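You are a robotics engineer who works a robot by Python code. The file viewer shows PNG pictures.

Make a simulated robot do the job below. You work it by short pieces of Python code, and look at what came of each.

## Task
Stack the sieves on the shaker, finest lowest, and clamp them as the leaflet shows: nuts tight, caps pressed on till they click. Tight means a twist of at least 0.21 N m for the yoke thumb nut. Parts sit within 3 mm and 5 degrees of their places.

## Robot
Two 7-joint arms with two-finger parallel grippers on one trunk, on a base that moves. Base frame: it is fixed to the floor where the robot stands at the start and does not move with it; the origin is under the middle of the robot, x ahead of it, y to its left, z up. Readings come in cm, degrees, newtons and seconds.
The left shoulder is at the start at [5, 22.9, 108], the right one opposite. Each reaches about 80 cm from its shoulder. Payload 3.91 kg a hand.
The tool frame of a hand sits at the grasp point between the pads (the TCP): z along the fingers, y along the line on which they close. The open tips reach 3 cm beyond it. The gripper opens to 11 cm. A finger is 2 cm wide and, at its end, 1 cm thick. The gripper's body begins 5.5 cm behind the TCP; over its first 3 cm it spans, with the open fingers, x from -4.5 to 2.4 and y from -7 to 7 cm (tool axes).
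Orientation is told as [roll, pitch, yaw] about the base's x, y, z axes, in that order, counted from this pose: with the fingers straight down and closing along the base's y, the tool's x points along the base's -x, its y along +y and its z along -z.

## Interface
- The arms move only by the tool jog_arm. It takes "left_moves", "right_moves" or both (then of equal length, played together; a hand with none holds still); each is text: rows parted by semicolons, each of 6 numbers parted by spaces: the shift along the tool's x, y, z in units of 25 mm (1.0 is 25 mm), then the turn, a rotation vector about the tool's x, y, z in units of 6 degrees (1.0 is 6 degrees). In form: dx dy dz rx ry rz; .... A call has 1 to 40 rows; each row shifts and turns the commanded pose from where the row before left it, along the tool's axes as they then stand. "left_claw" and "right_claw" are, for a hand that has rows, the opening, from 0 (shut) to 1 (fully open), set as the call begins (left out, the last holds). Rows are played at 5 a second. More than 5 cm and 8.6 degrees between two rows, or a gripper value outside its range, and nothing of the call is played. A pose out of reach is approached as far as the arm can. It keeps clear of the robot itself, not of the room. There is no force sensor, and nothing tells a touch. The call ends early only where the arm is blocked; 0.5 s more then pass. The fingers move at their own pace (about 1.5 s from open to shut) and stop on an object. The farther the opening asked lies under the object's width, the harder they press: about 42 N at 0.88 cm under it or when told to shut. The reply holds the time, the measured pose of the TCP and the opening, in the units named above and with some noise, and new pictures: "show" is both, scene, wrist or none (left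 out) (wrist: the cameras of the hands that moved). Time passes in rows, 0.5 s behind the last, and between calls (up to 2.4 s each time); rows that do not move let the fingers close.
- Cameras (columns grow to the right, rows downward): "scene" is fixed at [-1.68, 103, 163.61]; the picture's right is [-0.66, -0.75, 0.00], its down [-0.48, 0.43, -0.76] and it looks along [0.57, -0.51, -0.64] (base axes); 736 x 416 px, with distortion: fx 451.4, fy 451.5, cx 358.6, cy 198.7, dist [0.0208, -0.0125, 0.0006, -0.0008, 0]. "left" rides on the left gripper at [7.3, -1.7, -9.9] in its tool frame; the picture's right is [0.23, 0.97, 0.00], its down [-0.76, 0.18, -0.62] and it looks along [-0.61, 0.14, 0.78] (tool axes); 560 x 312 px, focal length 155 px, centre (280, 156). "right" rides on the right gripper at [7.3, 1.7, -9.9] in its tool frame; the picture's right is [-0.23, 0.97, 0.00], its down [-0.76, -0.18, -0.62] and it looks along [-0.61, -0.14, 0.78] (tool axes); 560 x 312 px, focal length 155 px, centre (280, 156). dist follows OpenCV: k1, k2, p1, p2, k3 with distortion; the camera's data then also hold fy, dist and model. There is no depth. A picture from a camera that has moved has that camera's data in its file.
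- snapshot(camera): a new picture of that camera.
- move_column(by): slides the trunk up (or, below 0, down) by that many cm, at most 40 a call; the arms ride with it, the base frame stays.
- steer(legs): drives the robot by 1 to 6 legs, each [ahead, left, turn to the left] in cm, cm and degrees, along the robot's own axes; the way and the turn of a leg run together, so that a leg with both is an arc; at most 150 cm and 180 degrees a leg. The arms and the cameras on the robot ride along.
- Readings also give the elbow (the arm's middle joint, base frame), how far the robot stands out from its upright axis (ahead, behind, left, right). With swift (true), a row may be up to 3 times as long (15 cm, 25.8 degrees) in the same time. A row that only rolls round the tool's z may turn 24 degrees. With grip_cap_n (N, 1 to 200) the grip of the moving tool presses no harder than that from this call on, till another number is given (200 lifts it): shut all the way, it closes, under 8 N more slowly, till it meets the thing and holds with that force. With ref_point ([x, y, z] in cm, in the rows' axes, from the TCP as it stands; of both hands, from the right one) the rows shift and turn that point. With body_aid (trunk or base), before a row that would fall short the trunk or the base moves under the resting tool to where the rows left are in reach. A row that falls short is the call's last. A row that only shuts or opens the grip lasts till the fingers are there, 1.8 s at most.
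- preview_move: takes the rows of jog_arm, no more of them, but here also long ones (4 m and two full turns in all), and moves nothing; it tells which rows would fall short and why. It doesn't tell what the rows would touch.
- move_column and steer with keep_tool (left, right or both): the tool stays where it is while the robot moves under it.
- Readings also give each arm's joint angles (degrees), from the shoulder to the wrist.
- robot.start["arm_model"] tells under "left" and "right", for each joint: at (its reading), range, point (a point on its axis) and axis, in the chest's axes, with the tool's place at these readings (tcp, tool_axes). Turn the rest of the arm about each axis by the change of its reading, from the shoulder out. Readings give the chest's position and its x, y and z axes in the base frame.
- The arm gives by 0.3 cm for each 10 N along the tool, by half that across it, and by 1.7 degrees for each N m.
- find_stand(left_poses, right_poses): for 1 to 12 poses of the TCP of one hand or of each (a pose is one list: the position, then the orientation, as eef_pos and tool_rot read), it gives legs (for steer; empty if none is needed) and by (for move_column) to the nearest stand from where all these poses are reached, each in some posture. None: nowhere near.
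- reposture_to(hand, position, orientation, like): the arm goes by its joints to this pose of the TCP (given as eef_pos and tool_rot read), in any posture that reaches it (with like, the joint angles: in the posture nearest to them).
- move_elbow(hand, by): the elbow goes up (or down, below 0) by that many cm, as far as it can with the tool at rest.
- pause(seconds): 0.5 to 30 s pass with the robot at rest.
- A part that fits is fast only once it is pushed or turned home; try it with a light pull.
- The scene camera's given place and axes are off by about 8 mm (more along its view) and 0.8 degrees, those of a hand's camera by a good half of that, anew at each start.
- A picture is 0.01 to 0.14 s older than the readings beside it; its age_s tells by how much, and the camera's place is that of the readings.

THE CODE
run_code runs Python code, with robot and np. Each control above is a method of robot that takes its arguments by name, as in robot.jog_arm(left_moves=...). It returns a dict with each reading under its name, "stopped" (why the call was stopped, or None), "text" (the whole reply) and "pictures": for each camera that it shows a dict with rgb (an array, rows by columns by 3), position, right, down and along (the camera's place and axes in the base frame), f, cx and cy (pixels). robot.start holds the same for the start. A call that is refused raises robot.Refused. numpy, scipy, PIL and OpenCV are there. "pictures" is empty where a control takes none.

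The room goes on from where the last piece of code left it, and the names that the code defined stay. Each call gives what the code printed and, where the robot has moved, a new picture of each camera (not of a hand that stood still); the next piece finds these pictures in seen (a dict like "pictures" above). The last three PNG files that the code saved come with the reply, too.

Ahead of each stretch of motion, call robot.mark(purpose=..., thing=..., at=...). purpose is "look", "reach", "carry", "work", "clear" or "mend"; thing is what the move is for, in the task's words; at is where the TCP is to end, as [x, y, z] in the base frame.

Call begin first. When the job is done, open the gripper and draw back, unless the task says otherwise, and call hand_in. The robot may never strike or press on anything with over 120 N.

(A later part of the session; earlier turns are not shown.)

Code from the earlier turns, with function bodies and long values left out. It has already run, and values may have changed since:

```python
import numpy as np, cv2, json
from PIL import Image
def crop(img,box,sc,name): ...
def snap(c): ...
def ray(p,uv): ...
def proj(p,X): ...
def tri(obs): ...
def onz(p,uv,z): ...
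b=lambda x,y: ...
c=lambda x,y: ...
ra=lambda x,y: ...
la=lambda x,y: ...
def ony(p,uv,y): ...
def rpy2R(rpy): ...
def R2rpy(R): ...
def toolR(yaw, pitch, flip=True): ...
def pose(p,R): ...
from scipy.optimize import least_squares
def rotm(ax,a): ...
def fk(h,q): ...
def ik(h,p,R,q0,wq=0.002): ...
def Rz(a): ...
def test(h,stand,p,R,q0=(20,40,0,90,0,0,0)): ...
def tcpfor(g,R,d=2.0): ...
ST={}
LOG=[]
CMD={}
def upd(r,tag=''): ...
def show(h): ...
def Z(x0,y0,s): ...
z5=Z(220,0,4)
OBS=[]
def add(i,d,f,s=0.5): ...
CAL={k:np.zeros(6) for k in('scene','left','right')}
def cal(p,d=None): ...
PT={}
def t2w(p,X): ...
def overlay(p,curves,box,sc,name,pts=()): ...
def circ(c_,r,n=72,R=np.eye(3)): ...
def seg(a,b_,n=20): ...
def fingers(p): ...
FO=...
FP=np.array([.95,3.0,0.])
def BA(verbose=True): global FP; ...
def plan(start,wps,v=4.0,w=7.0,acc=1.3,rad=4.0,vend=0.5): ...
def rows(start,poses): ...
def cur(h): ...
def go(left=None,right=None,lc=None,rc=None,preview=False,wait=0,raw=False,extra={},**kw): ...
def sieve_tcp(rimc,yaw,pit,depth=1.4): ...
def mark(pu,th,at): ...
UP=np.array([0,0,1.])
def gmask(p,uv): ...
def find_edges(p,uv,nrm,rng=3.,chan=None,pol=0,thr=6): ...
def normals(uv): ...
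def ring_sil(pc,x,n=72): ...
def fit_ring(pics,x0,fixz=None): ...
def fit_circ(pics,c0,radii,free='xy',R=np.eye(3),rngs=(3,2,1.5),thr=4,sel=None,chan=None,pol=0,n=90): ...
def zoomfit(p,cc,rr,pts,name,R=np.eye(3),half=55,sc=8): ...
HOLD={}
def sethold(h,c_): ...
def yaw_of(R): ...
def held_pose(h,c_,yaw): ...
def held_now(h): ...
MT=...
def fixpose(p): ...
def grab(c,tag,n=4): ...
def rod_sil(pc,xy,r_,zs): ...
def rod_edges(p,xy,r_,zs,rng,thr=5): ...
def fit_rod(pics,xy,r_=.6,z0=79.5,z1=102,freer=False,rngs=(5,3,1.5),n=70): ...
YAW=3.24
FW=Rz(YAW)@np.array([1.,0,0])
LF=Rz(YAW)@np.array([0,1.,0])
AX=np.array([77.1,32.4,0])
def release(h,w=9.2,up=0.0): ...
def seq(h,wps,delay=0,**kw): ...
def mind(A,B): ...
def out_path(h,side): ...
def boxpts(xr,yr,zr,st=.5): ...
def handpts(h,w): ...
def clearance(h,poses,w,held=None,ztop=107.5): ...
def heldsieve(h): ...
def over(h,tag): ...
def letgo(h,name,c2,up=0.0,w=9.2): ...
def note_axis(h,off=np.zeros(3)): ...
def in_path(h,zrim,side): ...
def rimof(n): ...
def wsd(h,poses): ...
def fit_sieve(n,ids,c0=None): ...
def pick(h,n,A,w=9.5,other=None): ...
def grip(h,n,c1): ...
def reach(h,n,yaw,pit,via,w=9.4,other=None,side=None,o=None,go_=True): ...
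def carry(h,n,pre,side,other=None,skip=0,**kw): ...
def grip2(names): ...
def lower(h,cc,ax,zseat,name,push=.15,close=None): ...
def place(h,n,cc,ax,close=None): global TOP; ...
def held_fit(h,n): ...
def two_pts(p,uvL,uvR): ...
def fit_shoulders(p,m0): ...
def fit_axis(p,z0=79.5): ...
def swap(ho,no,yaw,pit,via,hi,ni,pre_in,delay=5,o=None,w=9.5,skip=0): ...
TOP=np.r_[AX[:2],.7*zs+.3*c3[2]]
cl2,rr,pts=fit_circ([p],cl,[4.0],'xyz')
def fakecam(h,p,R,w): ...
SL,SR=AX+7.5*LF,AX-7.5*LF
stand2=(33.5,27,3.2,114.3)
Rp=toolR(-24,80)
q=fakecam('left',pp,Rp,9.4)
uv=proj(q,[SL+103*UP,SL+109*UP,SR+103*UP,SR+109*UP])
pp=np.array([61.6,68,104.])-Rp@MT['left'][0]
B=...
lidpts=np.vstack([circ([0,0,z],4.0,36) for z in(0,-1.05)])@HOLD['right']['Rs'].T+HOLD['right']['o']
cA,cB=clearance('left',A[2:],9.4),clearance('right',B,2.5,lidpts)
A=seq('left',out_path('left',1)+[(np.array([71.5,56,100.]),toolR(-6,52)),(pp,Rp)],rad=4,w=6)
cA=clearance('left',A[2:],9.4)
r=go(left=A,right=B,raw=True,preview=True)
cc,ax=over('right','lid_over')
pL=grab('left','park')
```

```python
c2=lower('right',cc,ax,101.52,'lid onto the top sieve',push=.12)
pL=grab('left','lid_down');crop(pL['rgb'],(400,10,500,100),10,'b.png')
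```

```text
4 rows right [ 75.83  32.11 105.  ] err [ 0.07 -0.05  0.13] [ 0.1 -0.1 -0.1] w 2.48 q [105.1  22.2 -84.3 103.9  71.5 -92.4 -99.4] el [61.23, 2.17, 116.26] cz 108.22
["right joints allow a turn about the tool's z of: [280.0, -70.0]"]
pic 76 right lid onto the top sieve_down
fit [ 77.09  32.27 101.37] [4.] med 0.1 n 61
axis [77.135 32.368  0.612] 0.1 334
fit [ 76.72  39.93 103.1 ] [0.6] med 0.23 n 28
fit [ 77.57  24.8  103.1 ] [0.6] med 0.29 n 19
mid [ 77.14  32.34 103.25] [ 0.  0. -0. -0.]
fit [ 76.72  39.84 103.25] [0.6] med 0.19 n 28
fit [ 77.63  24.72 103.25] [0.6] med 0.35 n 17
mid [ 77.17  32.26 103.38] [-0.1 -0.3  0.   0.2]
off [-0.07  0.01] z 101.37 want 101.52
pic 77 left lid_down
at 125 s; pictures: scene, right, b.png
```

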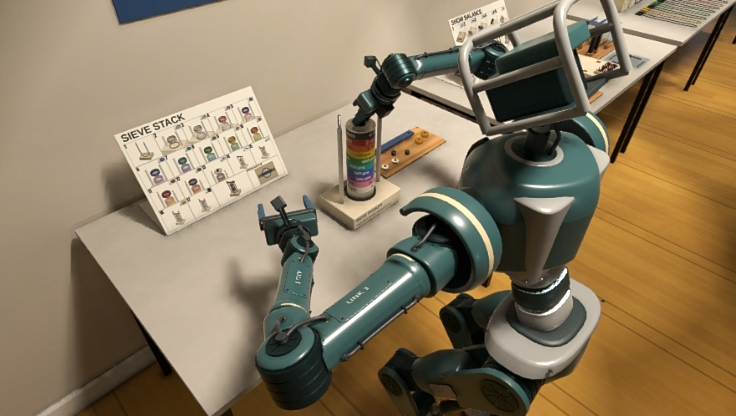

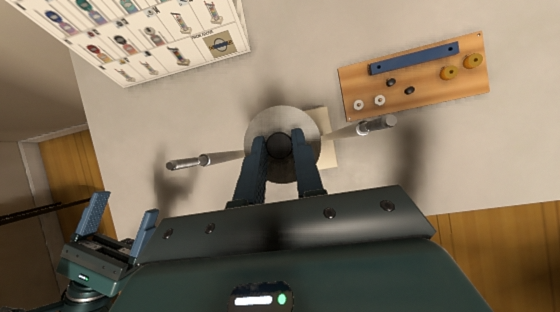

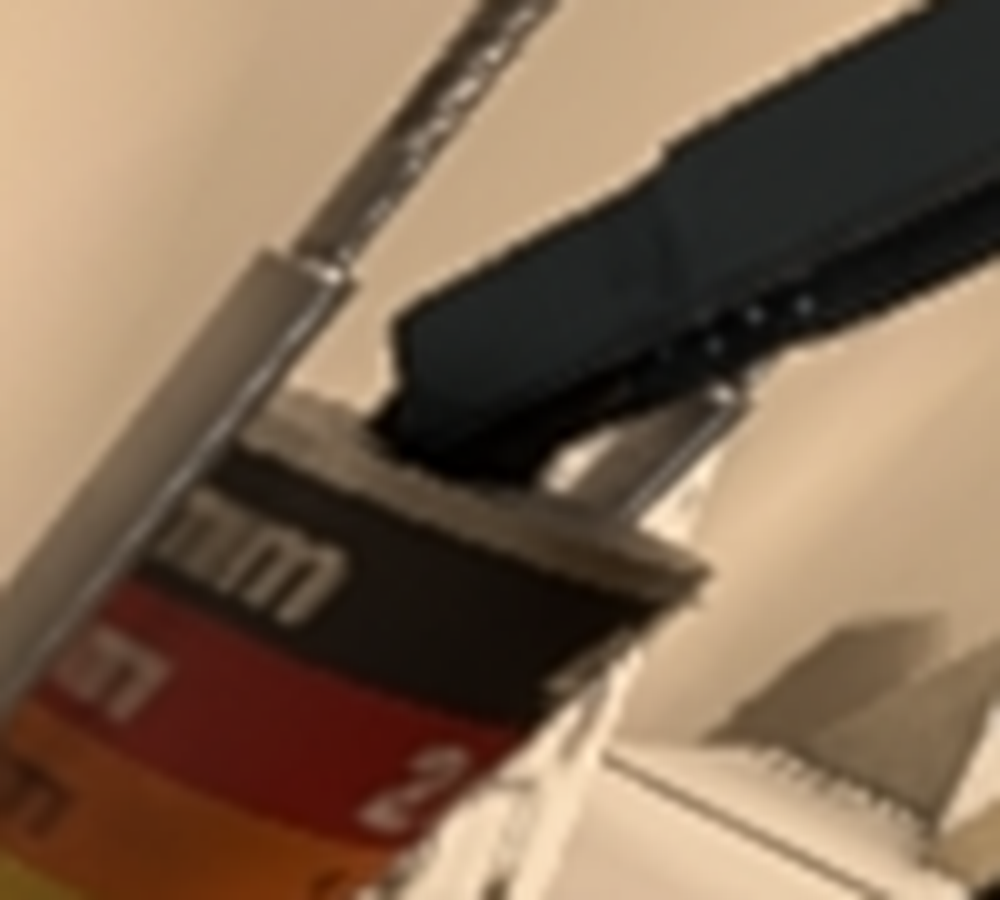

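```python
c3,a3=letgo('right','lid',c2,w=4.6)
crop(LOG[64]['rgb'],(0,70,190,312),5,'a.png');crop(LOG[42]['rgb'],(0,160,220,312),5,'b.png');crop(LOG[25]['rgb'],(345,50,520,160),8,'c.png')
```

```text
1 rows right [ 75.75  32.17 105.03] err [-0.01  0.01  0.16] [ 0.  -0.2 -0.2] w 4.61 q [105.1  22.2 -84.4 104.   71.4 -92.4 -99.4] el [61.23, 2.17, 116.26] cz 108.22
["right joints allow a turn about the tool's z of: [280.0, -70.0]"]
pic 78 right lid_free
fit [ 77.04  32.29 101.46] [4.] med 0.07 n 52
axis [77.103 32.344  0.614] 0.13 271
fit [ 76.68  40.04 103.1 ] [0.6] med 0.25 n 28
fit [ 77.57  24.8  103.1 ] [0.6] med 0.22 n 21
mid [ 77.12  32.39 103.34] [-0.  -0.2  0.   0.2]
fit [ 76.68  39.88 103.34] [0.6] med 0.23 n 28
fit [ 77.57  24.89 103.34] [0.6] med 0.16 n 18
mid [ 77.13  32.39 103.35] [-0.  -0.2  0.   0.2]
rest off [-0.07 -0.09] z 101.46 moved [-0.04  0.02  0.09]
at 125 s; pictures: scene, right, a.png, b.png, c.png
```

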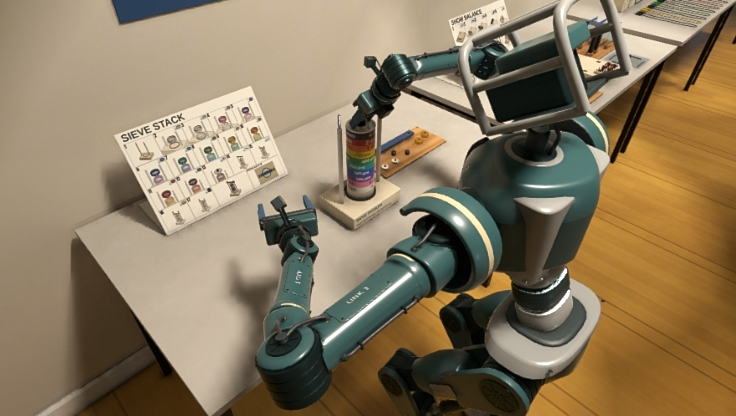

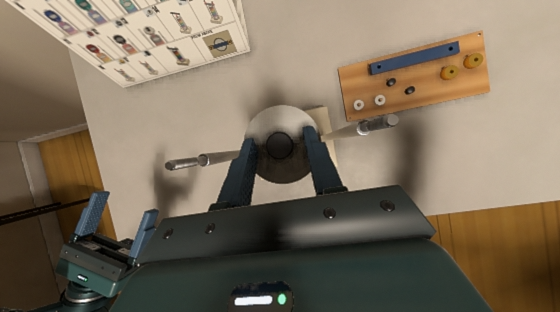

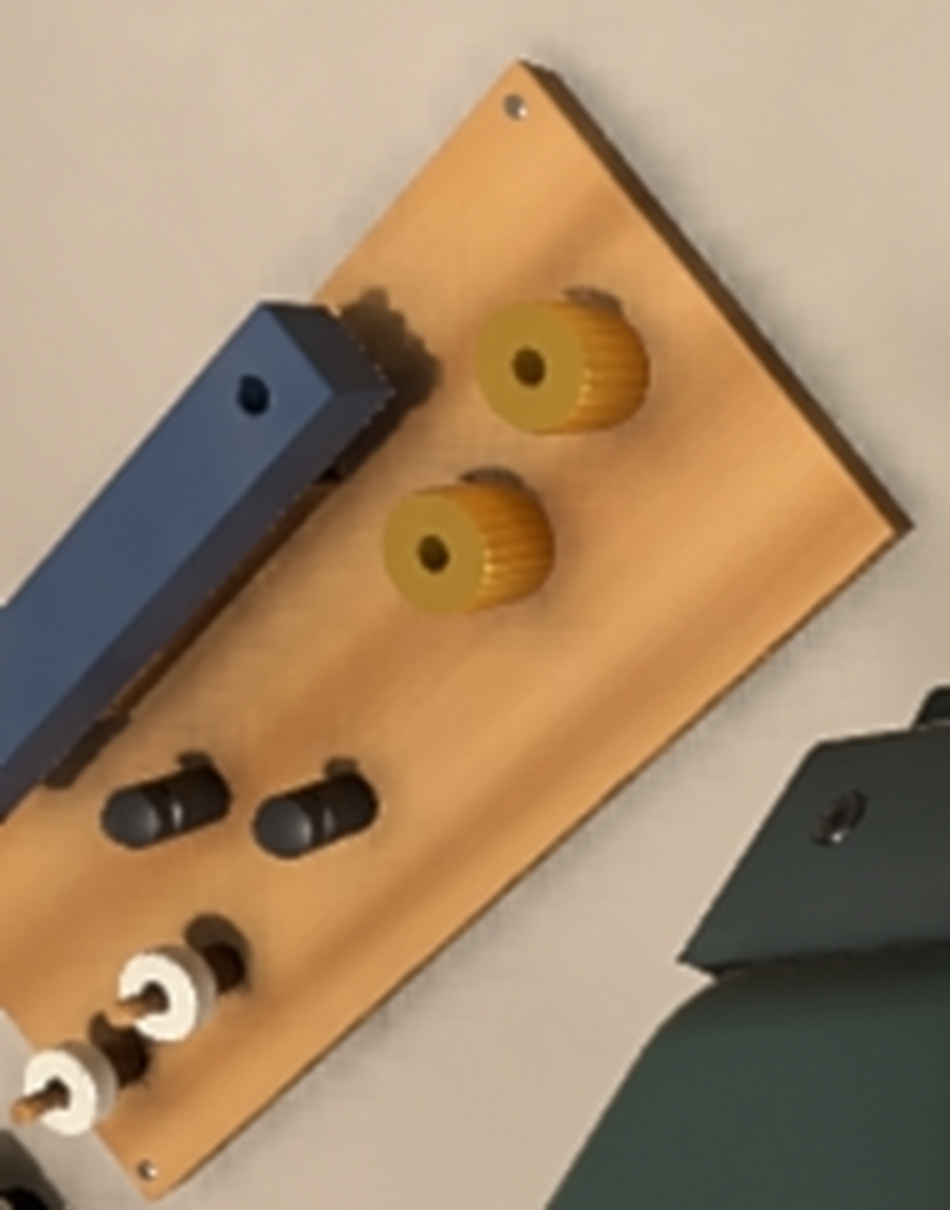

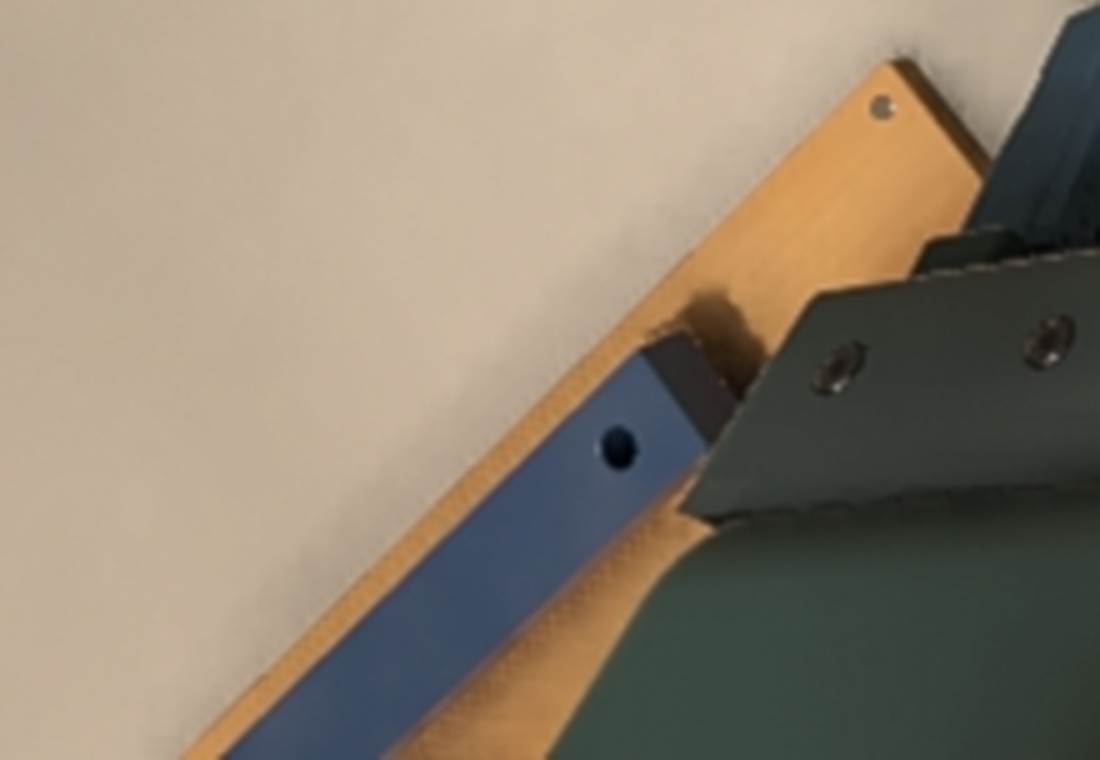

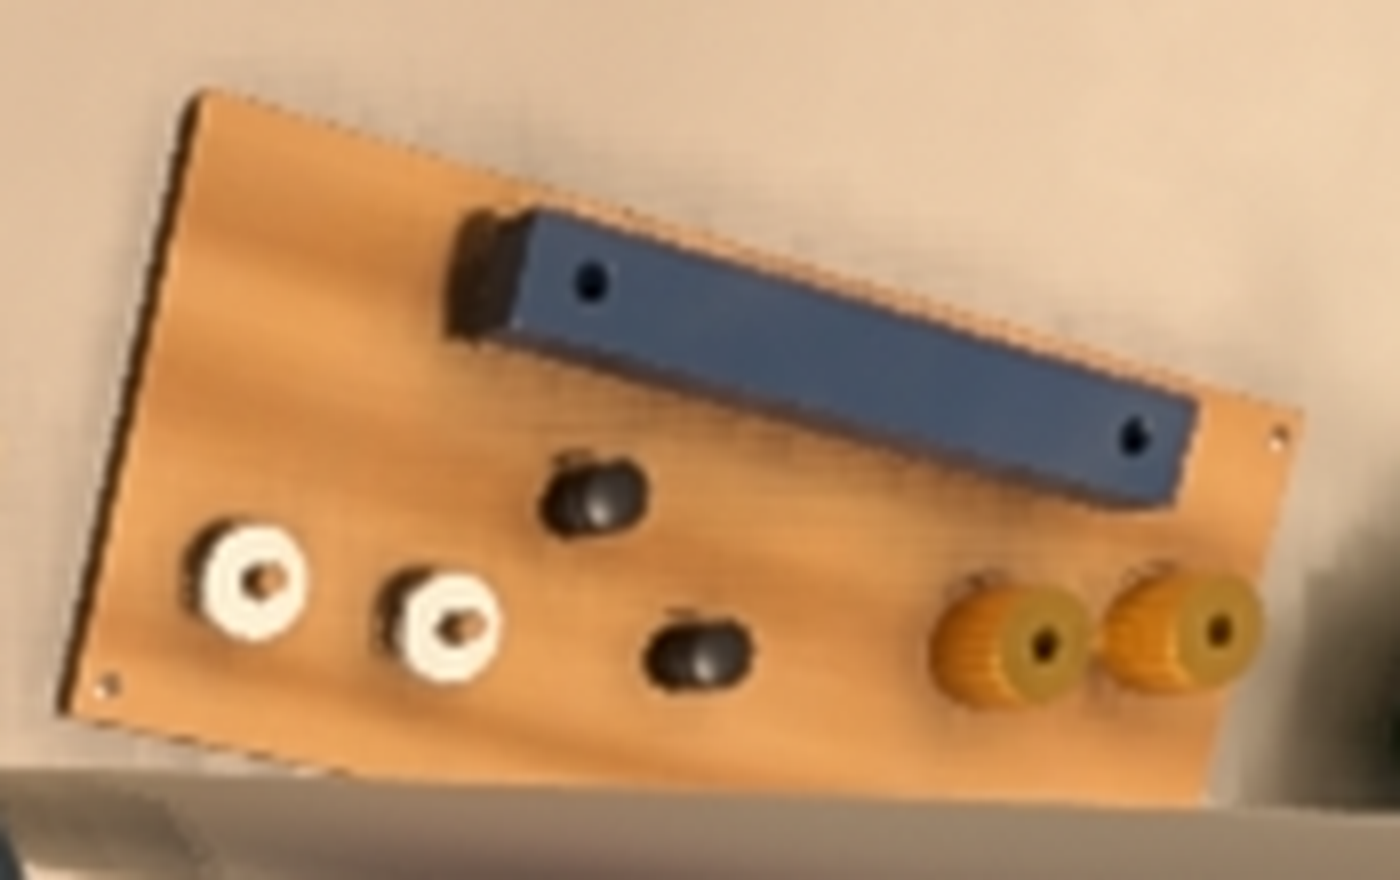

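```python
add(64,dict(scBR=(514,107),bBR=(521,60),bFR=(896,533),scFL=(147,1170),yh2=(253,395),n2=(529,367),n1=(432,553),w2=(157,994),w1=(60,1091),yBR=(262,303),yFR=(333,392),yFRb=(393,388),yBRb=(322,307),cap1=(131,820),cap2=(282,828),pg2=(113,1014),pg1=(22,1110)),Z(0,70,5),.4)
add(42,dict(scBR=(881,107),bBR=(890,61),yh2=(617,448),yBR=(640,349),yBRb=(686,331)),Z(0,160,5),.4)
add(25,dict(bBL=(205,92),scFL=(105,686),scBR=(1279,437),yh1=(591,281),yh2=(1133,438),n1=(1044,646),n2=(1218,630),w1=(255,581),w2=(451,627),yBL=(537,208),yFL=(512,328),yBR=(1198,401),yFR=(1172,497),cap1=(612,491),cap2=(718,654),pg1=(274,578),pg2=(473,624)),Z(345,50,8),.4)
add(44,dict(bBL=(270,321),bBR=(905,100),bFR=(984,397),scBR=(891,122),yh1=(417,303),yh2=(739,195),n1=(768,306),n2=(877,241),w1=(357,494),yBL=(381,290),yBR=(771,156),cap1=(499,371),yFRb=(778,223)),Z(140,0,4),.4)
add(14,dict(scFL=(453,536),w1=(595,347),w2=(896,272),bFL=(414,585),sBR=(204,339),pg1=(620,327),pg2=(935,251)),Z(330,0,6),.4)
add(49,dict(yh2=(557,210),scBR=(854,72),bBR=(886,28),yBR=(638,126),yFR=(666,243),bFR=(1054,690)),Z(430,10,9),.4)
add(5,dict(cap1=(955,140),cap2=(991,211),yBL=(937,13),yBR=(1174,148)),z5,.5)
CAL0={k:v.copy() for k,v in CAL.items()}
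BA(['scBR','scFL','bBR','bFR','bFL','bBL','yh1','yh2','yBL','yBR','yFL','yFR','yFRb','yBRb','n1','n2','w1','w2','pg1','pg2','cap1','cap2'])
print(np.linalg.norm(PT['yh1']-PT['yh2']))
```

```text
FP [0.94 2.94 0.01]
scene [ 1.22 -0.    0.34  0.37 -0.27 -0.01] [0.47 0.36 0.31 0.15 0.19 0.14]
left [ 0.24  0.24 -0.01 -0.62  0.04  0.07] [0.03 0.06 0.11 0.07 0.05 0.04]
right [ 0.02 -0.78  0.03 -0.46  0.2   0.39] [0.02 0.06 0.1  0.06 0.03 0.03]
bBL [94.92 18.28 74.22] [0.11 0.08 0.16] [(0, 0.4), (7, 2.5), (25, 0.2), (44, 0.4)]
bBR [ 96.6  -13.63  74.31] [0.07 0.04 0.12] [(0, 0.1), (5, 0.5), (64, 0.4), (42, 0.1), (44, 1.2), (49, 0.5)]
bFL [80.96 17.49 74.11] [0.08 0.07 0.15] [(0, 0.3), (2, 0.6), (5, 0.1), (8, 1.3), (14, 0.2)]
bFR [ 82.78 -14.38  74.37] [0.06 0.05 0.12] [(0, 0.8), (2, 0.4), (5, 0.5), (64, 0.3), (44, 0.5), (49, 0.3)]
cap1 [88.79  6.79 75.54] [0.07 0.06 0.11] [(64, 0.2), (25, 0.4), (44, 0.4), (5, 1.1)]
cap2 [86.08  2.88 75.55] [0.07 0.07 0.11] [(64, 0.2), (25, 0.1), (5, 0.8)]
n1 [88.52 -5.75 75.7 ] [0.07 0.05 0.11] [(0, 0.2), (5, 0.3), (64, 0.0), (25, 0.2), (44, 0.3)]
n2 [ 90.12 -10.67  75.69] [0.07 0.05 0.12] [(0, 0.1), (5, 0.1), (64, 0.3), (25, 0.2), (44, 0.3)]
pg1 [84.68 14.76 76.02] [0.06 0.04 0.11] [(64, 0.1), (25, 0.4), (14, 0.1)]
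pg2 [84.92  9.81 76.1 ] [0.07 0.06 0.11] [(64, 0.9), (25, 0.4), (14, 0.5)]
scBR [ 95.88 -12.87  74.39] [0.07 0.04 0.12] [(64, 0.6), (42, 0.1), (25, 0.4), (44, 0.4), (49, 0.0)]
scFL [81.8  16.84 74.41] [0.06 0.04 0.11] [(0, 0.5), (2, 0.7), (5, 0.6), (8, 0.4), (64, 0.5), (25, 0.4), (14, 0.1)]
w1 [84.63 14.79 75.46] [0.06 0.04 0.11] [(0, 0.2), (2, 0.6), (5, 0.4), (8, 1.6), (64, 0.6), (25, 0.1), (44, 0.2), (14, 0.3)]
w2 [84.93  9.76 75.46] [0.06 0.06 0.11] [(0, 0.2), (2, 0.6), (5, 0.8), (64, 0.8), (25, 0.1), (14, 0.3)]
yBL [93.57 11.39 76.3 ] [0.09 0.07 0.13] [(25, 0.1), (44, 0.3), (5, 0.4)]
yBR [94.59 -6.9  76.31] [0.06 0.04 0.11] [(64, 0.3), (42, 0.3), (25, 0.2), (44, 0.4), (49, 0.1), (5, 0.5)]
yBRb [94.53 -6.94 75.47] [0.1  0.15 0.15] [(64, 0.4), (42, 0.3)]
yFR [92.17 -7.04 76.3 ] [0.1  0.06 0.12] [(64, 0.7), (25, 1.1), (49, 0.3)]
yFRb [92.24 -6.96 75.31] [0.08 0.06 0.12] [(64, 0.2), (44, 0.3)]
yh1 [92.43  9.75 76.43] [0.09 0.07 0.13] [(5, 0.5), (7, 0.8), (25, 0.0), (44, 0.3)]
yh2 [93.27 -5.31 76.37] [0.06 0.04 0.11] [(0, 0.5), (5, 0.3), (64, 0.4), (42, 0.3), (25, 0.2), (44, 0.4), (49, 0.0)]
15.083332611723662
at 125 s; pictures: none, as the robot has not moved
```

```python
YK=(PT['yh1']+PT['yh2'])/2;YK[2]=76.35
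Ry=toolR(YAW-90,0);p0,R_=CMD['right'];sh=np.array([7.4,-6,0])
end=np.r_[YK[:2],84]-sh
A=seq('right',[(p0+7.5*UP-.5*FW,R_),(np.array([78,14,112.]),toolR(-25,20)),(np.array([83,9,98.]),toolR(-65,6)),(end,Ry)],rad=5,w=6.5)
print(clearance('right',A,4.6),wsd('right',A).round())
r=go(right=A,raw=True,preview=True)
```

```text
((np.float64(2.8), 2), np.float64(81.0)) [41. 42. 42. 43. 43. 44. 44. 45. 46. 46. 47. 48. 48. 49. 50. 51. 52. 52.
 53. 53. 54.]
21 rows: every row is in reach
at 125 s; pictures: scene
```

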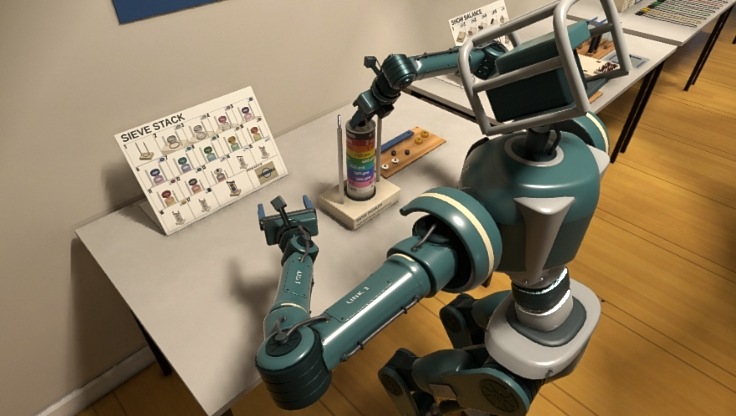

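```python
mark('reach','yoke',np.r_[YK[:2],84])
go(right=A,raw=True)
pR=grab('right','board_vert')
off={h:ST[h]['p']-CMD[h][0] for h in CMD}
r=robot.steer(legs=[[7.05,-6.4,0]]);upd(r);CMD.clear();print(r['text'])
pR=grab('right','yoke_hover');pL=grab('left','park2')
def yoke_pts(c_,yaw):
    R=Rz(yaw);cs=np.array([[1.2,9.15,0],[1.2,-9.15,0],[-1.2,-9.15,0],[-1.2,9.15,0]])@R.T+c_
    return np.vstack([seg(cs[i],cs[(i+1)%4],30 if i%2==0 else 8) for i in range(4)]+[circ(c_+R@[0,s*7.5,0],.45,16) for s in(1,-1)])
overlay(pR,[yoke_pts(YK,YAW)],(170,30,400,215),6,'a.png');crop(LOG[-3]['rgb'],(140,20,420,215),5,'b.png')
```

```text
21 rows right [85.54  8.09 84.04] err [ 0.09 -0.13  0.04] [0.2 0.2 0.1] w 4.61 q [ 86.4  37.7 -93.9  65.4  90.2 -83.3 -62.2] el [59.14, -5.88, 106.59] cz 108.53
["right joints allow a turn about the tool's z of: [230.0, -110.0]"]
pic 79 right board_vert
clock: 131.2
left_eef_pos: [75.84, 56.88, 95.19]
left_tool_rot: [0.5, 79.8, 156.5]
left_width: 9.38
left_joint angles: [83.2, 93.1, -106.4, 133.1, -38.9, -16.1, -63.5]
left_elbow: [35.71, 81.45, 107.57]
right_eef_pos: [92.69, 2.26, 84.1]
right_tool_rot: [0.1, -0.2, 93.4]
right_width: 4.61
right_joint angles: [86.4, 37.7, -93.9, 65.6, 90.1, -83.3, -62.1]
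right_elbow: [66.32, -11.41, 106.79]
trunk travel left (down, up): [-30.4, 19.9]
robot x, y, heading: [33.37, 26.91, 3.5]
stands out: [63.5, 29.5, 60.2, 46.5]
chest position: [33.39, 26.88, 108.39]
chest axes: [[0.9984, 0.0563, -0.0002], [-0.0563, 0.9984, 0.0002], [0.0002, -0.0002, 1.0]]
pic 80 right yoke_hover
pic 81 left park2
at 131 s; pictures: scene, right, left, a.png, b.png
```

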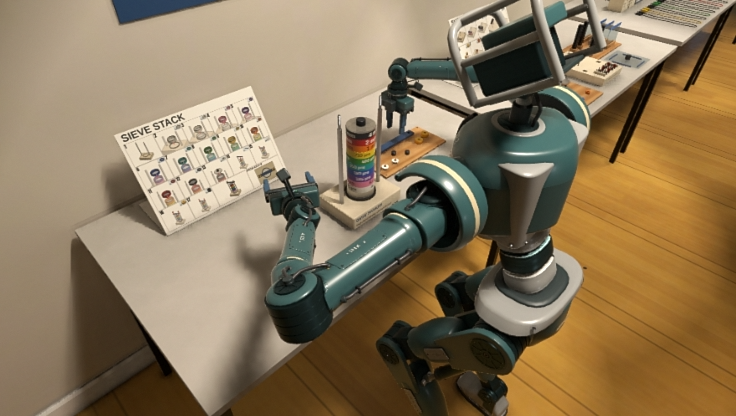

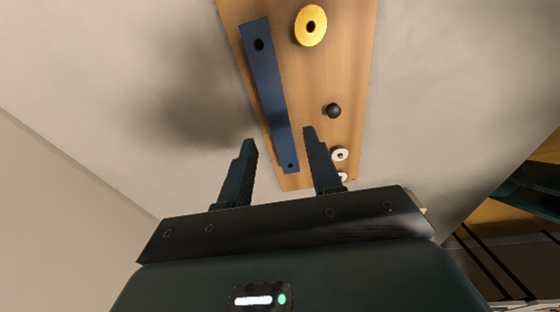

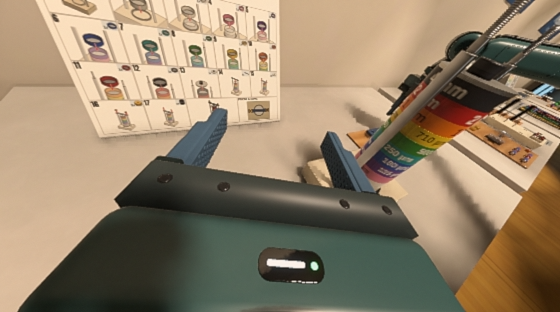

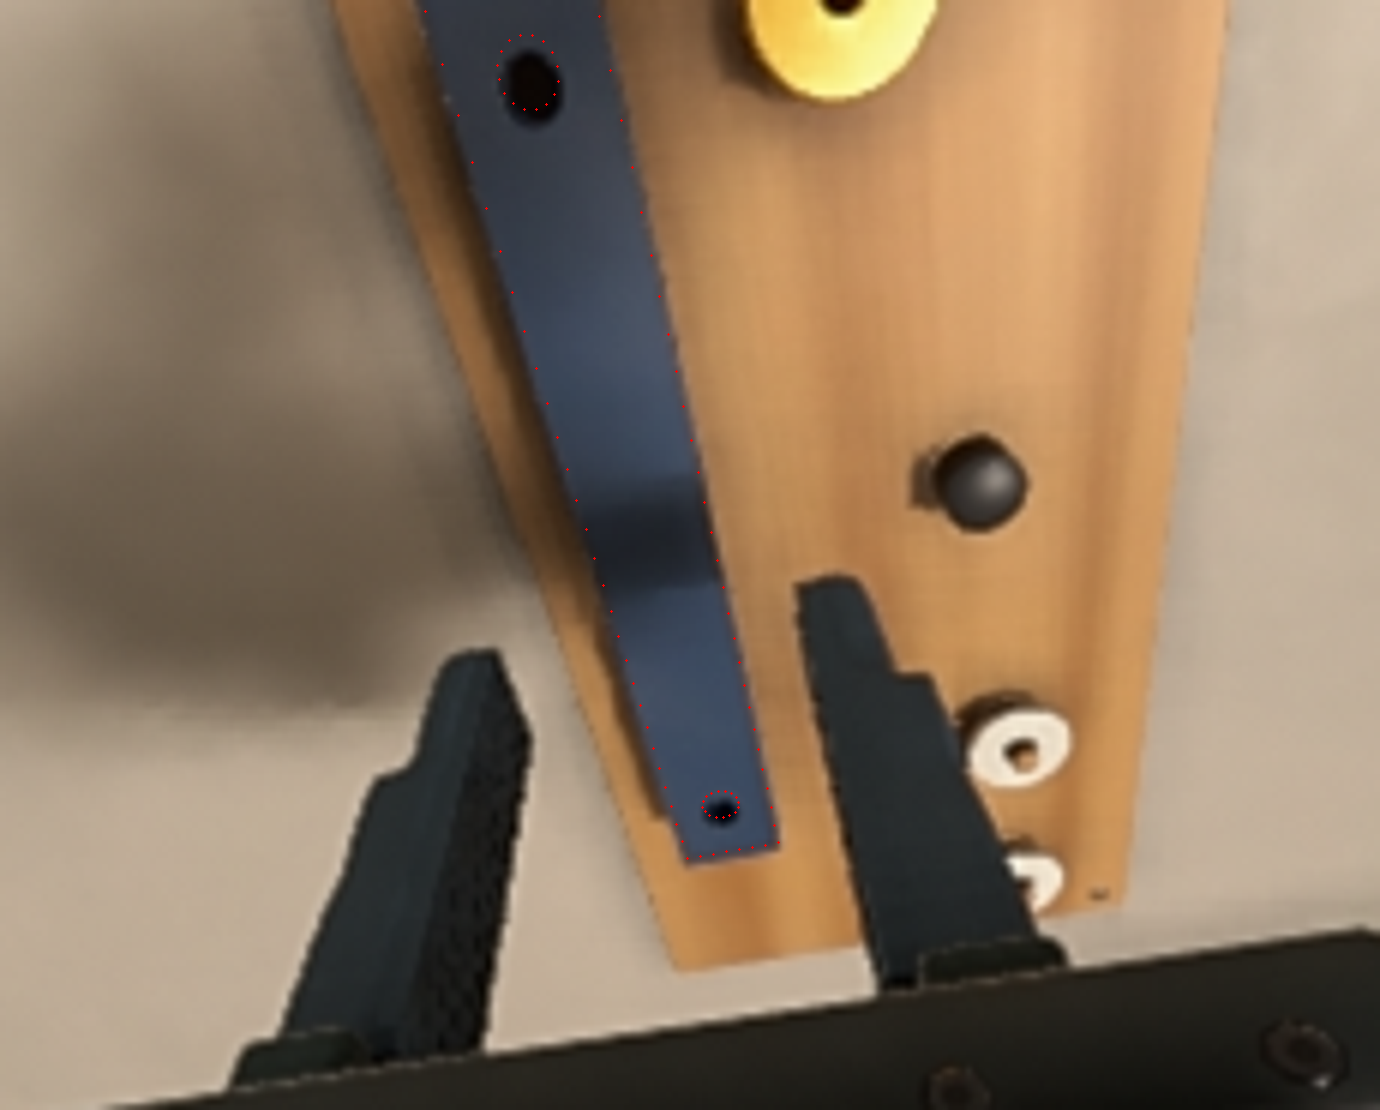

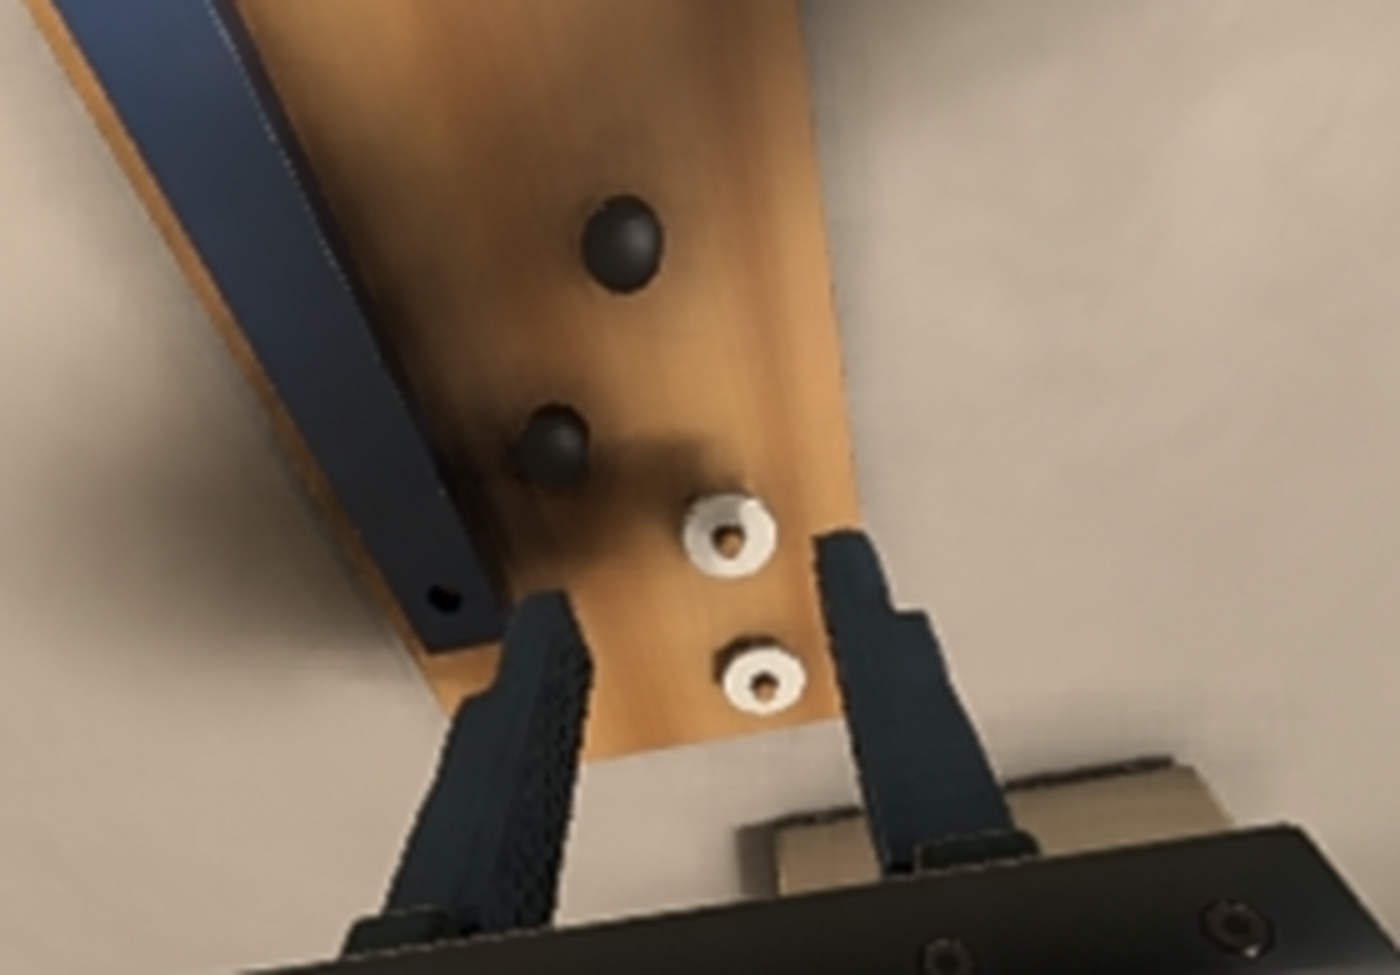

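```python
z80=Z(170,30,6);z79=Z(140,20,5)
add(80,dict(yh2=(533,89),yh1=(720,811),yBL=(686,864),yFL=(779,849),bBL=(676,971),bFL=(1126,905),scFL=(1099,893),w2=(1020,747),pg2=(1027,759),cap2=(980,484)),z80,.35)
add(80,dict(n1=(311,26.5)),Z(0,0,1),.7)
add(79,dict(yh1=(444,598),w2=(729,535),w1=(763,679),pg2=(730,546),pg1=(766,691),cap2=(623,244),cap1=(552,447),yBL=(428,653)),z79,.35)
FO+=[(80,1,1,z80(797,585)),(80,1,-1,z80(497,650)),(80,-1,-1,z80(533,742))]
def BA(verbose=()):
    global FP
    names=sorted({o[1] for o in OBS if sum(1 for x in OBS if x[1]==o[1])>1})
    ob=[o for o in OBS if o[1] in names]
    X0=np.array([tri([(cal(LOG[o[0]]),o[2]) for o in ob if o[1]==n])[0] for n in names])
    cams=list(CAL);sg={'scene':[.6,.6,1.2,.8,.8,.8],'left':[.4]*3+[.5]*3,'right':[.4]*3+[.5]*3}
    G={i:[o for o in ob if o[0]==i] for i in sorted({o[0] for o in ob})}
    G={i:([names.index(o[1]) for o in oo],np.array([o[2] for o in oo]),np.array([o[3] for o in oo])[:,None]) for i,oo in G.items()}
    ids=[i for i in G if LOG[i]['cam']!='scene'];nX=21+3*len(names)
    def f(x):
        D={k:x[6*i:6*i+6] for i,k in enumerate(cams)};fp=x[18:21];X=x[21:nX].reshape(-1,3);E=x[nX:].reshape(-1,6);res=[]
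        for i,(ix,uv,s_) in G.items():
            d=D[LOG[i]['cam']]+(E[ids.index(i)] if i in ids else 0)
            res.append(((proj(cal(LOG[i],d),X[ix])-uv)/s_).ravel())
        for i,sx,sy,uv in FO:
            p=LOG[i];res.append((proj(cal(p,D[p['cam']]),t2w(p,[sx*fp[0],sy*(p['w']/2+fp[2]),fp[1]]))[0]-uv)/.35)
        return np.concatenate(res+[D[k]/sg[k] for k in cams]+[(fp-[.95,3,0])/[.1,.07,.03],(E/[.08,.08,.08,.1,.1,.1]).ravel()])
    r=least_squares(f,np.r_[np.concatenate([CAL[k] for k in cams]),FP,X0.ravel(),np.zeros(6*len(ids))],loss='soft_l1',max_nfev=25)
    sd=np.sqrt(np.diag(np.linalg.inv(r.jac.T@r.jac)));FP=r.x[18:21];print('FP',FP.round(2))
    for i,k in enumerate(cams): CAL[k]=r.x[6*i:6*i+6];print(k,CAL[k].round(2),sd[6*i:6*i+6].round(2))
    print({i:r.x[nX+6*j:nX+6*j+6].round(2).tolist() for j,i in enumerate(ids) if i>60})
    for j,n in enumerate(names):
        PT[n]=r.x[21+3*j:24+3*j]
        if n in verbose: print(n,PT[n].round(2),sd[21+3*j:24+3*j].round(2))
BA(['scBR','scFL','yh1','yh2','yBL','yBR','yFL','yFR','yFRb','yBRb','n1','n2','w1','w2','pg1','pg2','cap1','cap2'])
for p in LOG: p.pop('mask',None)
def fit_yoke(p,c0,yaw0,free='xyza',R=np.eye(3),hw=1.2):
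    """top face edges and holes of the yoke; returns centre, yaw"""
    pc=cal(p);y=np.zeros(4);ys=np.linspace(-8.8,8.8,60)
    def model(y):
        Q=R@Rz(yaw0+y[3]);c_=c0+y[:3];M=[]
        for s in(1,-1): M.append(np.c_[s*hw+0*ys,ys,0*ys]@Q.T+c_)
        for s in(1,-1): M.append(circ([0,s*7.5,0],.45,24)@Q.T+c_)
        return M
    for rng in(3.5,2,1.5):
        D=[]
        for k,P in enumerate(model(y)):
            uv=proj(pc,P)
            if k<2:
                tg=np.gradient(uv,axis=0);n=np.c_[tg[:,1],-tg[:,0]];n/=np.linalg.norm(n,axis=1)[:,None]
                e,ok=find_edges(p,uv,n,rng,thr=6)
            else: n=normals(uv);e,ok=find_edges(p,uv,n,min(rng,2.5),thr=4,pol=1)
            D.append((e,n,ok&gmask(p,uv)))
        f=lambda y:np.concatenate([((proj(pc,P)-e)*n).sum(1)[ok] for P,(e,n,ok) in zip(model(y),D)]+[y*[0,0,0 if 'z' in free else 100,0 if 'a' in free else 100]])
        r=least_squares(f,y,loss='cauchy',f_scale=.3);y=r.x
    print('yoke',(c0+y[:3]).round(2),round(yaw0+y[3],2),np.median(abs(r.fun)).round(2),[int(d[2].sum()) for d in D])
    return c0+y[:3],yaw0+y[3],np.vstack([e[ok] for e,n,ok in D])
YK=(PT['yh1']+PT['yh2'])/2;yc,ya,pts=fit_yoke(LOG[80],YK,YAW)
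overlay(LOG[80],[yoke_pts(yc,ya)],(220,10,330,185),7,'a.png',pts);
```

```text
FP [0.94 2.96 0.03]
scene [ 1.01 -0.08  0.52  0.35 -0.2   0.02] [0.5  0.39 0.36 0.16 0.2  0.15]
left [ 0.25  0.23 -0.05 -0.67 -0.01  0.06] [0.04 0.07 0.1  0.16 0.1  0.09]
right [ 0.04 -0.75  0.03 -0.27  0.17  0.33] [0.03 0.06 0.1  0.13 0.08 0.07]
{64: [-0.0, -0.01, -0.02, 0.07, 0.05, -0.09], 79: [0.01, -0.01, 0.02, 0.0, 0.02, -0.01], 80: [-0.01, -0.07, -0.06, 0.12, -0.02, -0.0]}
cap1 [88.75  6.72 75.5 ] [0.06 0.07 0.11]
cap2 [86.08  2.81 75.49] [0.06 0.06 0.12]
n1 [88.5  -5.72 75.67] [0.06 0.06 0.12]
n2 [ 90.13 -10.65  75.67] [0.07 0.06 0.12]
pg1 [84.67 14.73 75.94] [0.06 0.06 0.11]
pg2 [84.93  9.76 76.02] [0.05 0.06 0.11]
scBR [ 95.89 -12.83  74.39] [0.07 0.06 0.13]
scFL [81.82 16.82 74.32] [0.06 0.06 0.11]
w1 [84.66 14.76 75.38] [0.06 0.06 0.11]
w2 [84.93  9.76 75.4 ] [0.05 0.06 0.11]
yBL [93.58 11.4  76.29] [0.06 0.06 0.12]
yBR [94.59 -6.87 76.31] [0.06 0.06 0.12]
yBRb [94.52 -6.95 75.5 ] [0.1  0.15 0.16]
yFL [91.1  11.25 76.34] [0.08 0.08 0.12]
yFR [92.17 -7.01 76.29] [0.09 0.07 0.12]
yFRb [92.23 -6.95 75.3 ] [0.08 0.08 0.13]
yh1 [92.45  9.72 76.38] [0.06 0.06 0.12]
yh2 [93.26 -5.26 76.36] [0.06 0.06 0.12]
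yoke [92.76  2.35 76.55] 3.04 0.38 [40, 60, 24, 23]
at 131 s; pictures: a.png
```

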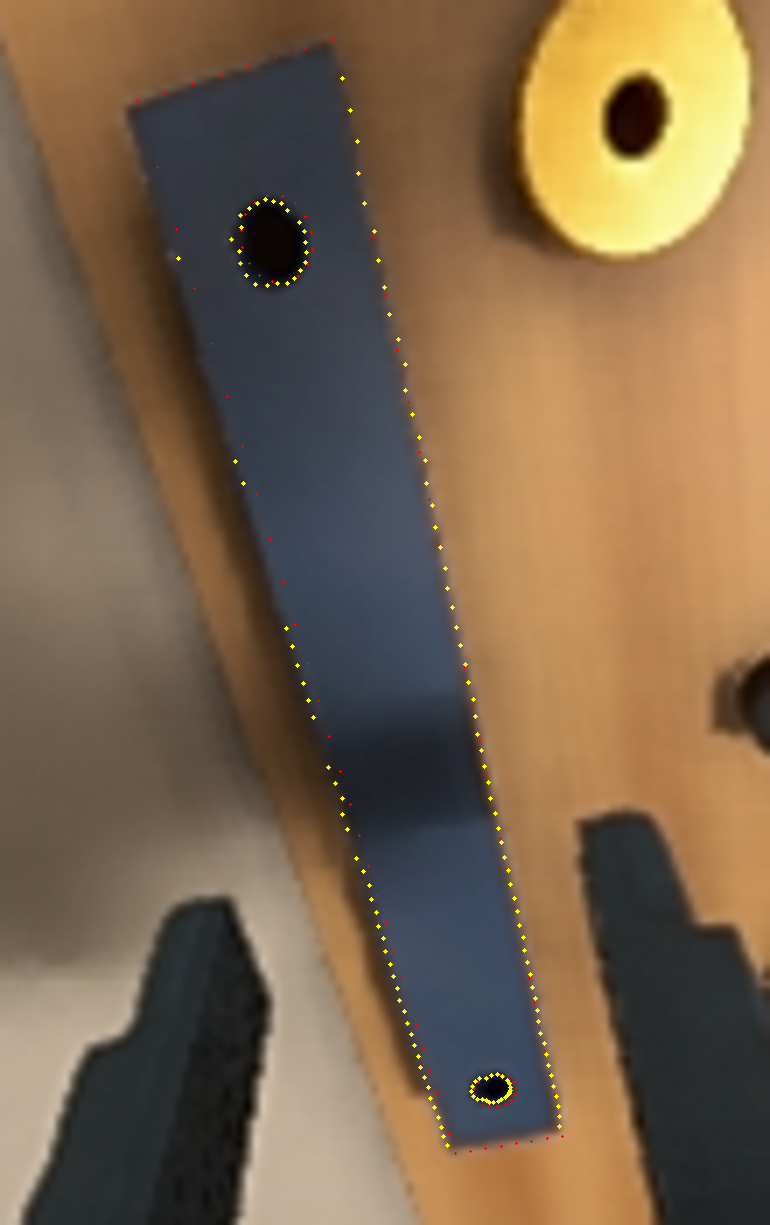

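```python
yc,ya,pts=fit_yoke(LOG[80],YK,YAW,hw=1.25)
print('hole',fit_circ([LOG[80],LOG[42],LOG[49]],PT['yh2'],[.45],'xyr',n=24,pol=1,rngs=(2,1.5))[1])
for s in(1,-1):
    for z0,z1 in((103.7,104.2),(104.8,106.6)): fit_rod([LOG[i] for i in(54,59,61,65)],(AX+s*7.5*LF)[:2],.4,z0,z1,freer=True,rngs=(3,2,1.5),n=20)
ims=[]
for i,s,box in((59,-1,(440,75,530,145)),(59,1,(60,150,150,220)),(67,-1,(410,70,500,140)),(72,1,(105,65,195,135))):
    p=LOG[i];c_=AX+s*7.5*LF;ims.append(overlay(p,[circ(c_+z*UP,r_,30) for z,r_ in((103.25,.6),(104.4,.4),(107.0,.4),(107.5,.25))],box,8,None))
Image.fromarray(np.vstack([np.hstack(ims[:2]),np.hstack(ims[2:])])).save('a.png')
overlay(LOG[81],[seg(SL+103.25*UP,SL+107.25*UP,9),seg(SR+103.25*UP,SR+107.25*UP,9)],(440,0,560,90),11,'b.png');
```

```text
yoke [92.78  2.37 77.05] 3.15 0.12 [58, 59, 6, 24]
fit [93.38 -5.35 76.36] [0.408] med 0.07 n 30
hole [0.40790508]
rod [76.67 39.53  0.39] 0.26 124
rod [76.73 39.45  0.31] 0.23 155
rod [77.48 25.08  0.37] 0.19 141
rod [77.47 25.14  0.37] 0.19 149
at 131 s; pictures: a.png, b.png
```

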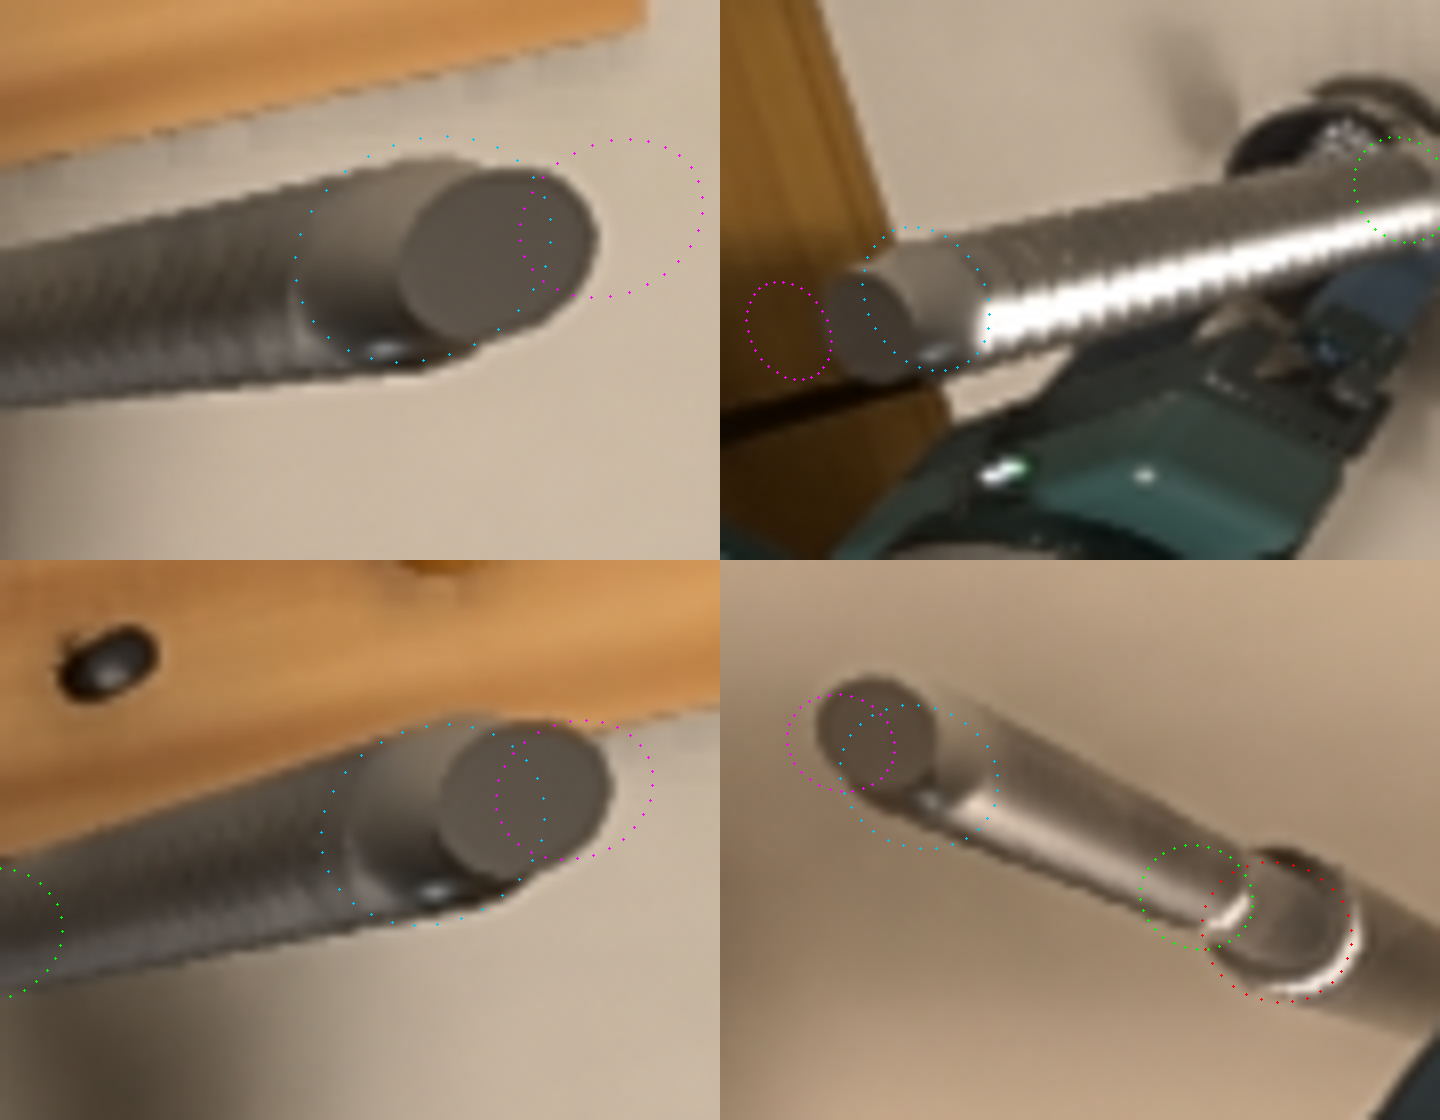

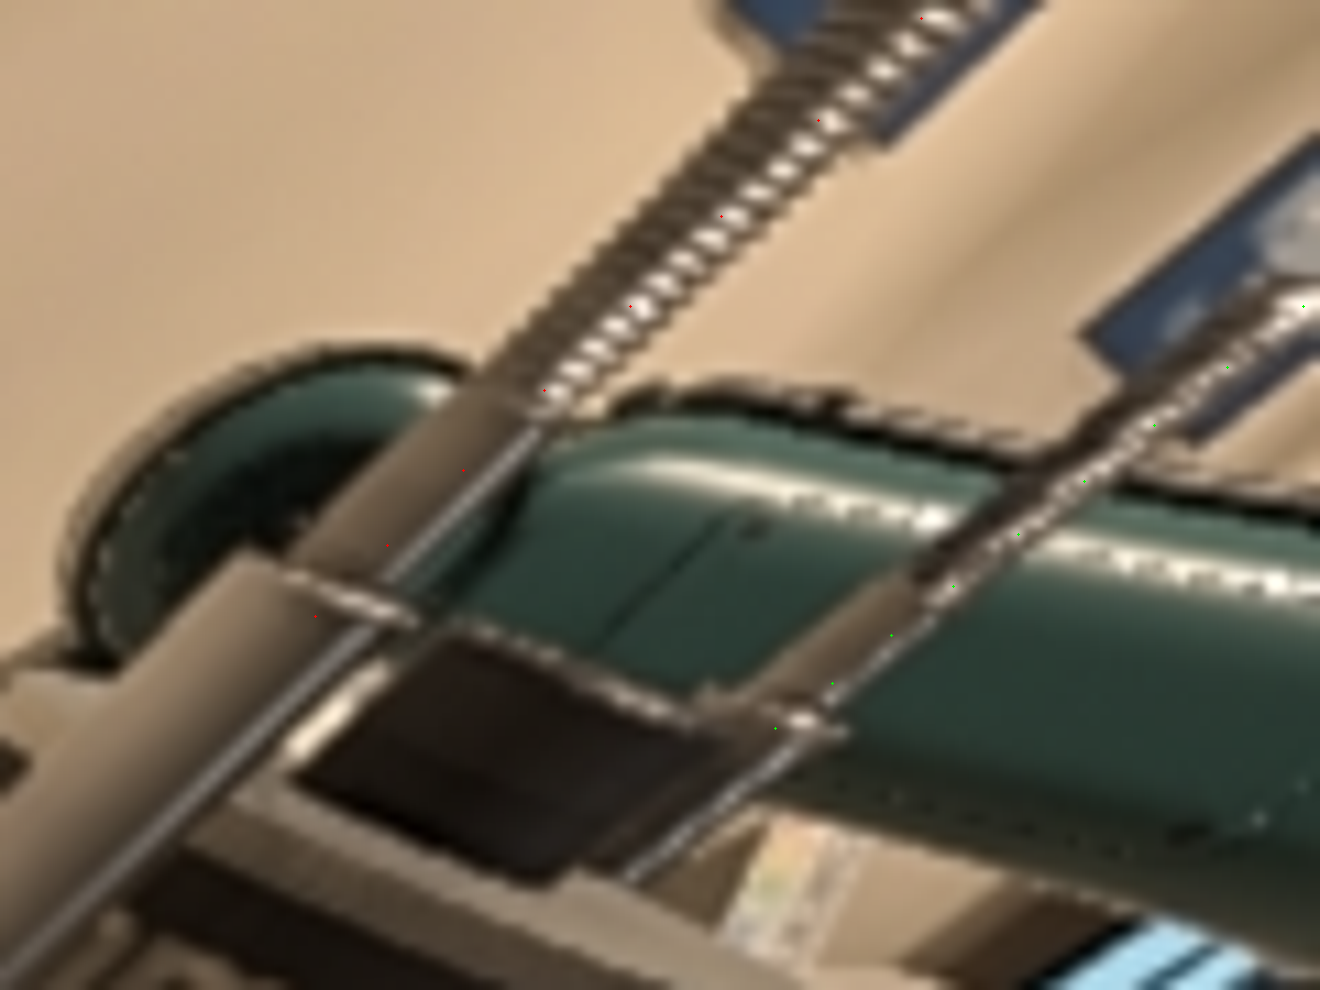

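```python
yc,ya,pts=fit_yoke(LOG[80],np.r_[YK[:2],76.42],YAW,free='xya',hw=1.28)
Ry=toolR(ya-90,0);gp=np.r_[yc[:2],75.55+2.96]
mark('reach','yoke',gp)
go(right=[(gp+3*UP,Ry),(gp,Ry)],v=1.8,acc=.8,vend=.3,rad=2)
go(right=[],rc=0,extra=dict(grip_cap_n=25))
p=grab('right','yoke_grip');yc2,ya2,pts=fit_yoke(p,yc,ya,hw=1.28)
overlay(p,[yoke_pts(yc2,ya2)],(200,0,350,200),6,'a.png',pts);
```

```text
yoke [92.85  2.39 76.42] 3.17 0.19 [60, 60, 24, 24]
6 rows right [92.89  2.38 78.53] err [ 0.04 -0.01  0.02] [0.2 0.1 0.2] w 4.61 q [ 80.5  35.6 -94.1  61.8  87.9 -78.  -63.4] el [66.83, -10.54, 103.99] cz 108.39
["right joints allow a turn about the tool's z of: [230.0, -100.0]"]
1 rows right [92.88  2.37 78.52] err [ 0.03 -0.02  0.01] [0.2 0.1 0.2] w 2.53 q [ 80.5  35.7 -94.1  61.9  87.9 -77.9 -63.4] el [66.83, -10.54, 103.99] cz 108.39
["right joints allow a turn about the tool's z of: [230.0, -100.0]"]
pic 82 right yoke_grip
yoke [92.89  2.38 76.59] 3.27 0.14 [39, 24, 2, 24]
at 134 s; pictures: scene, right, a.png
```

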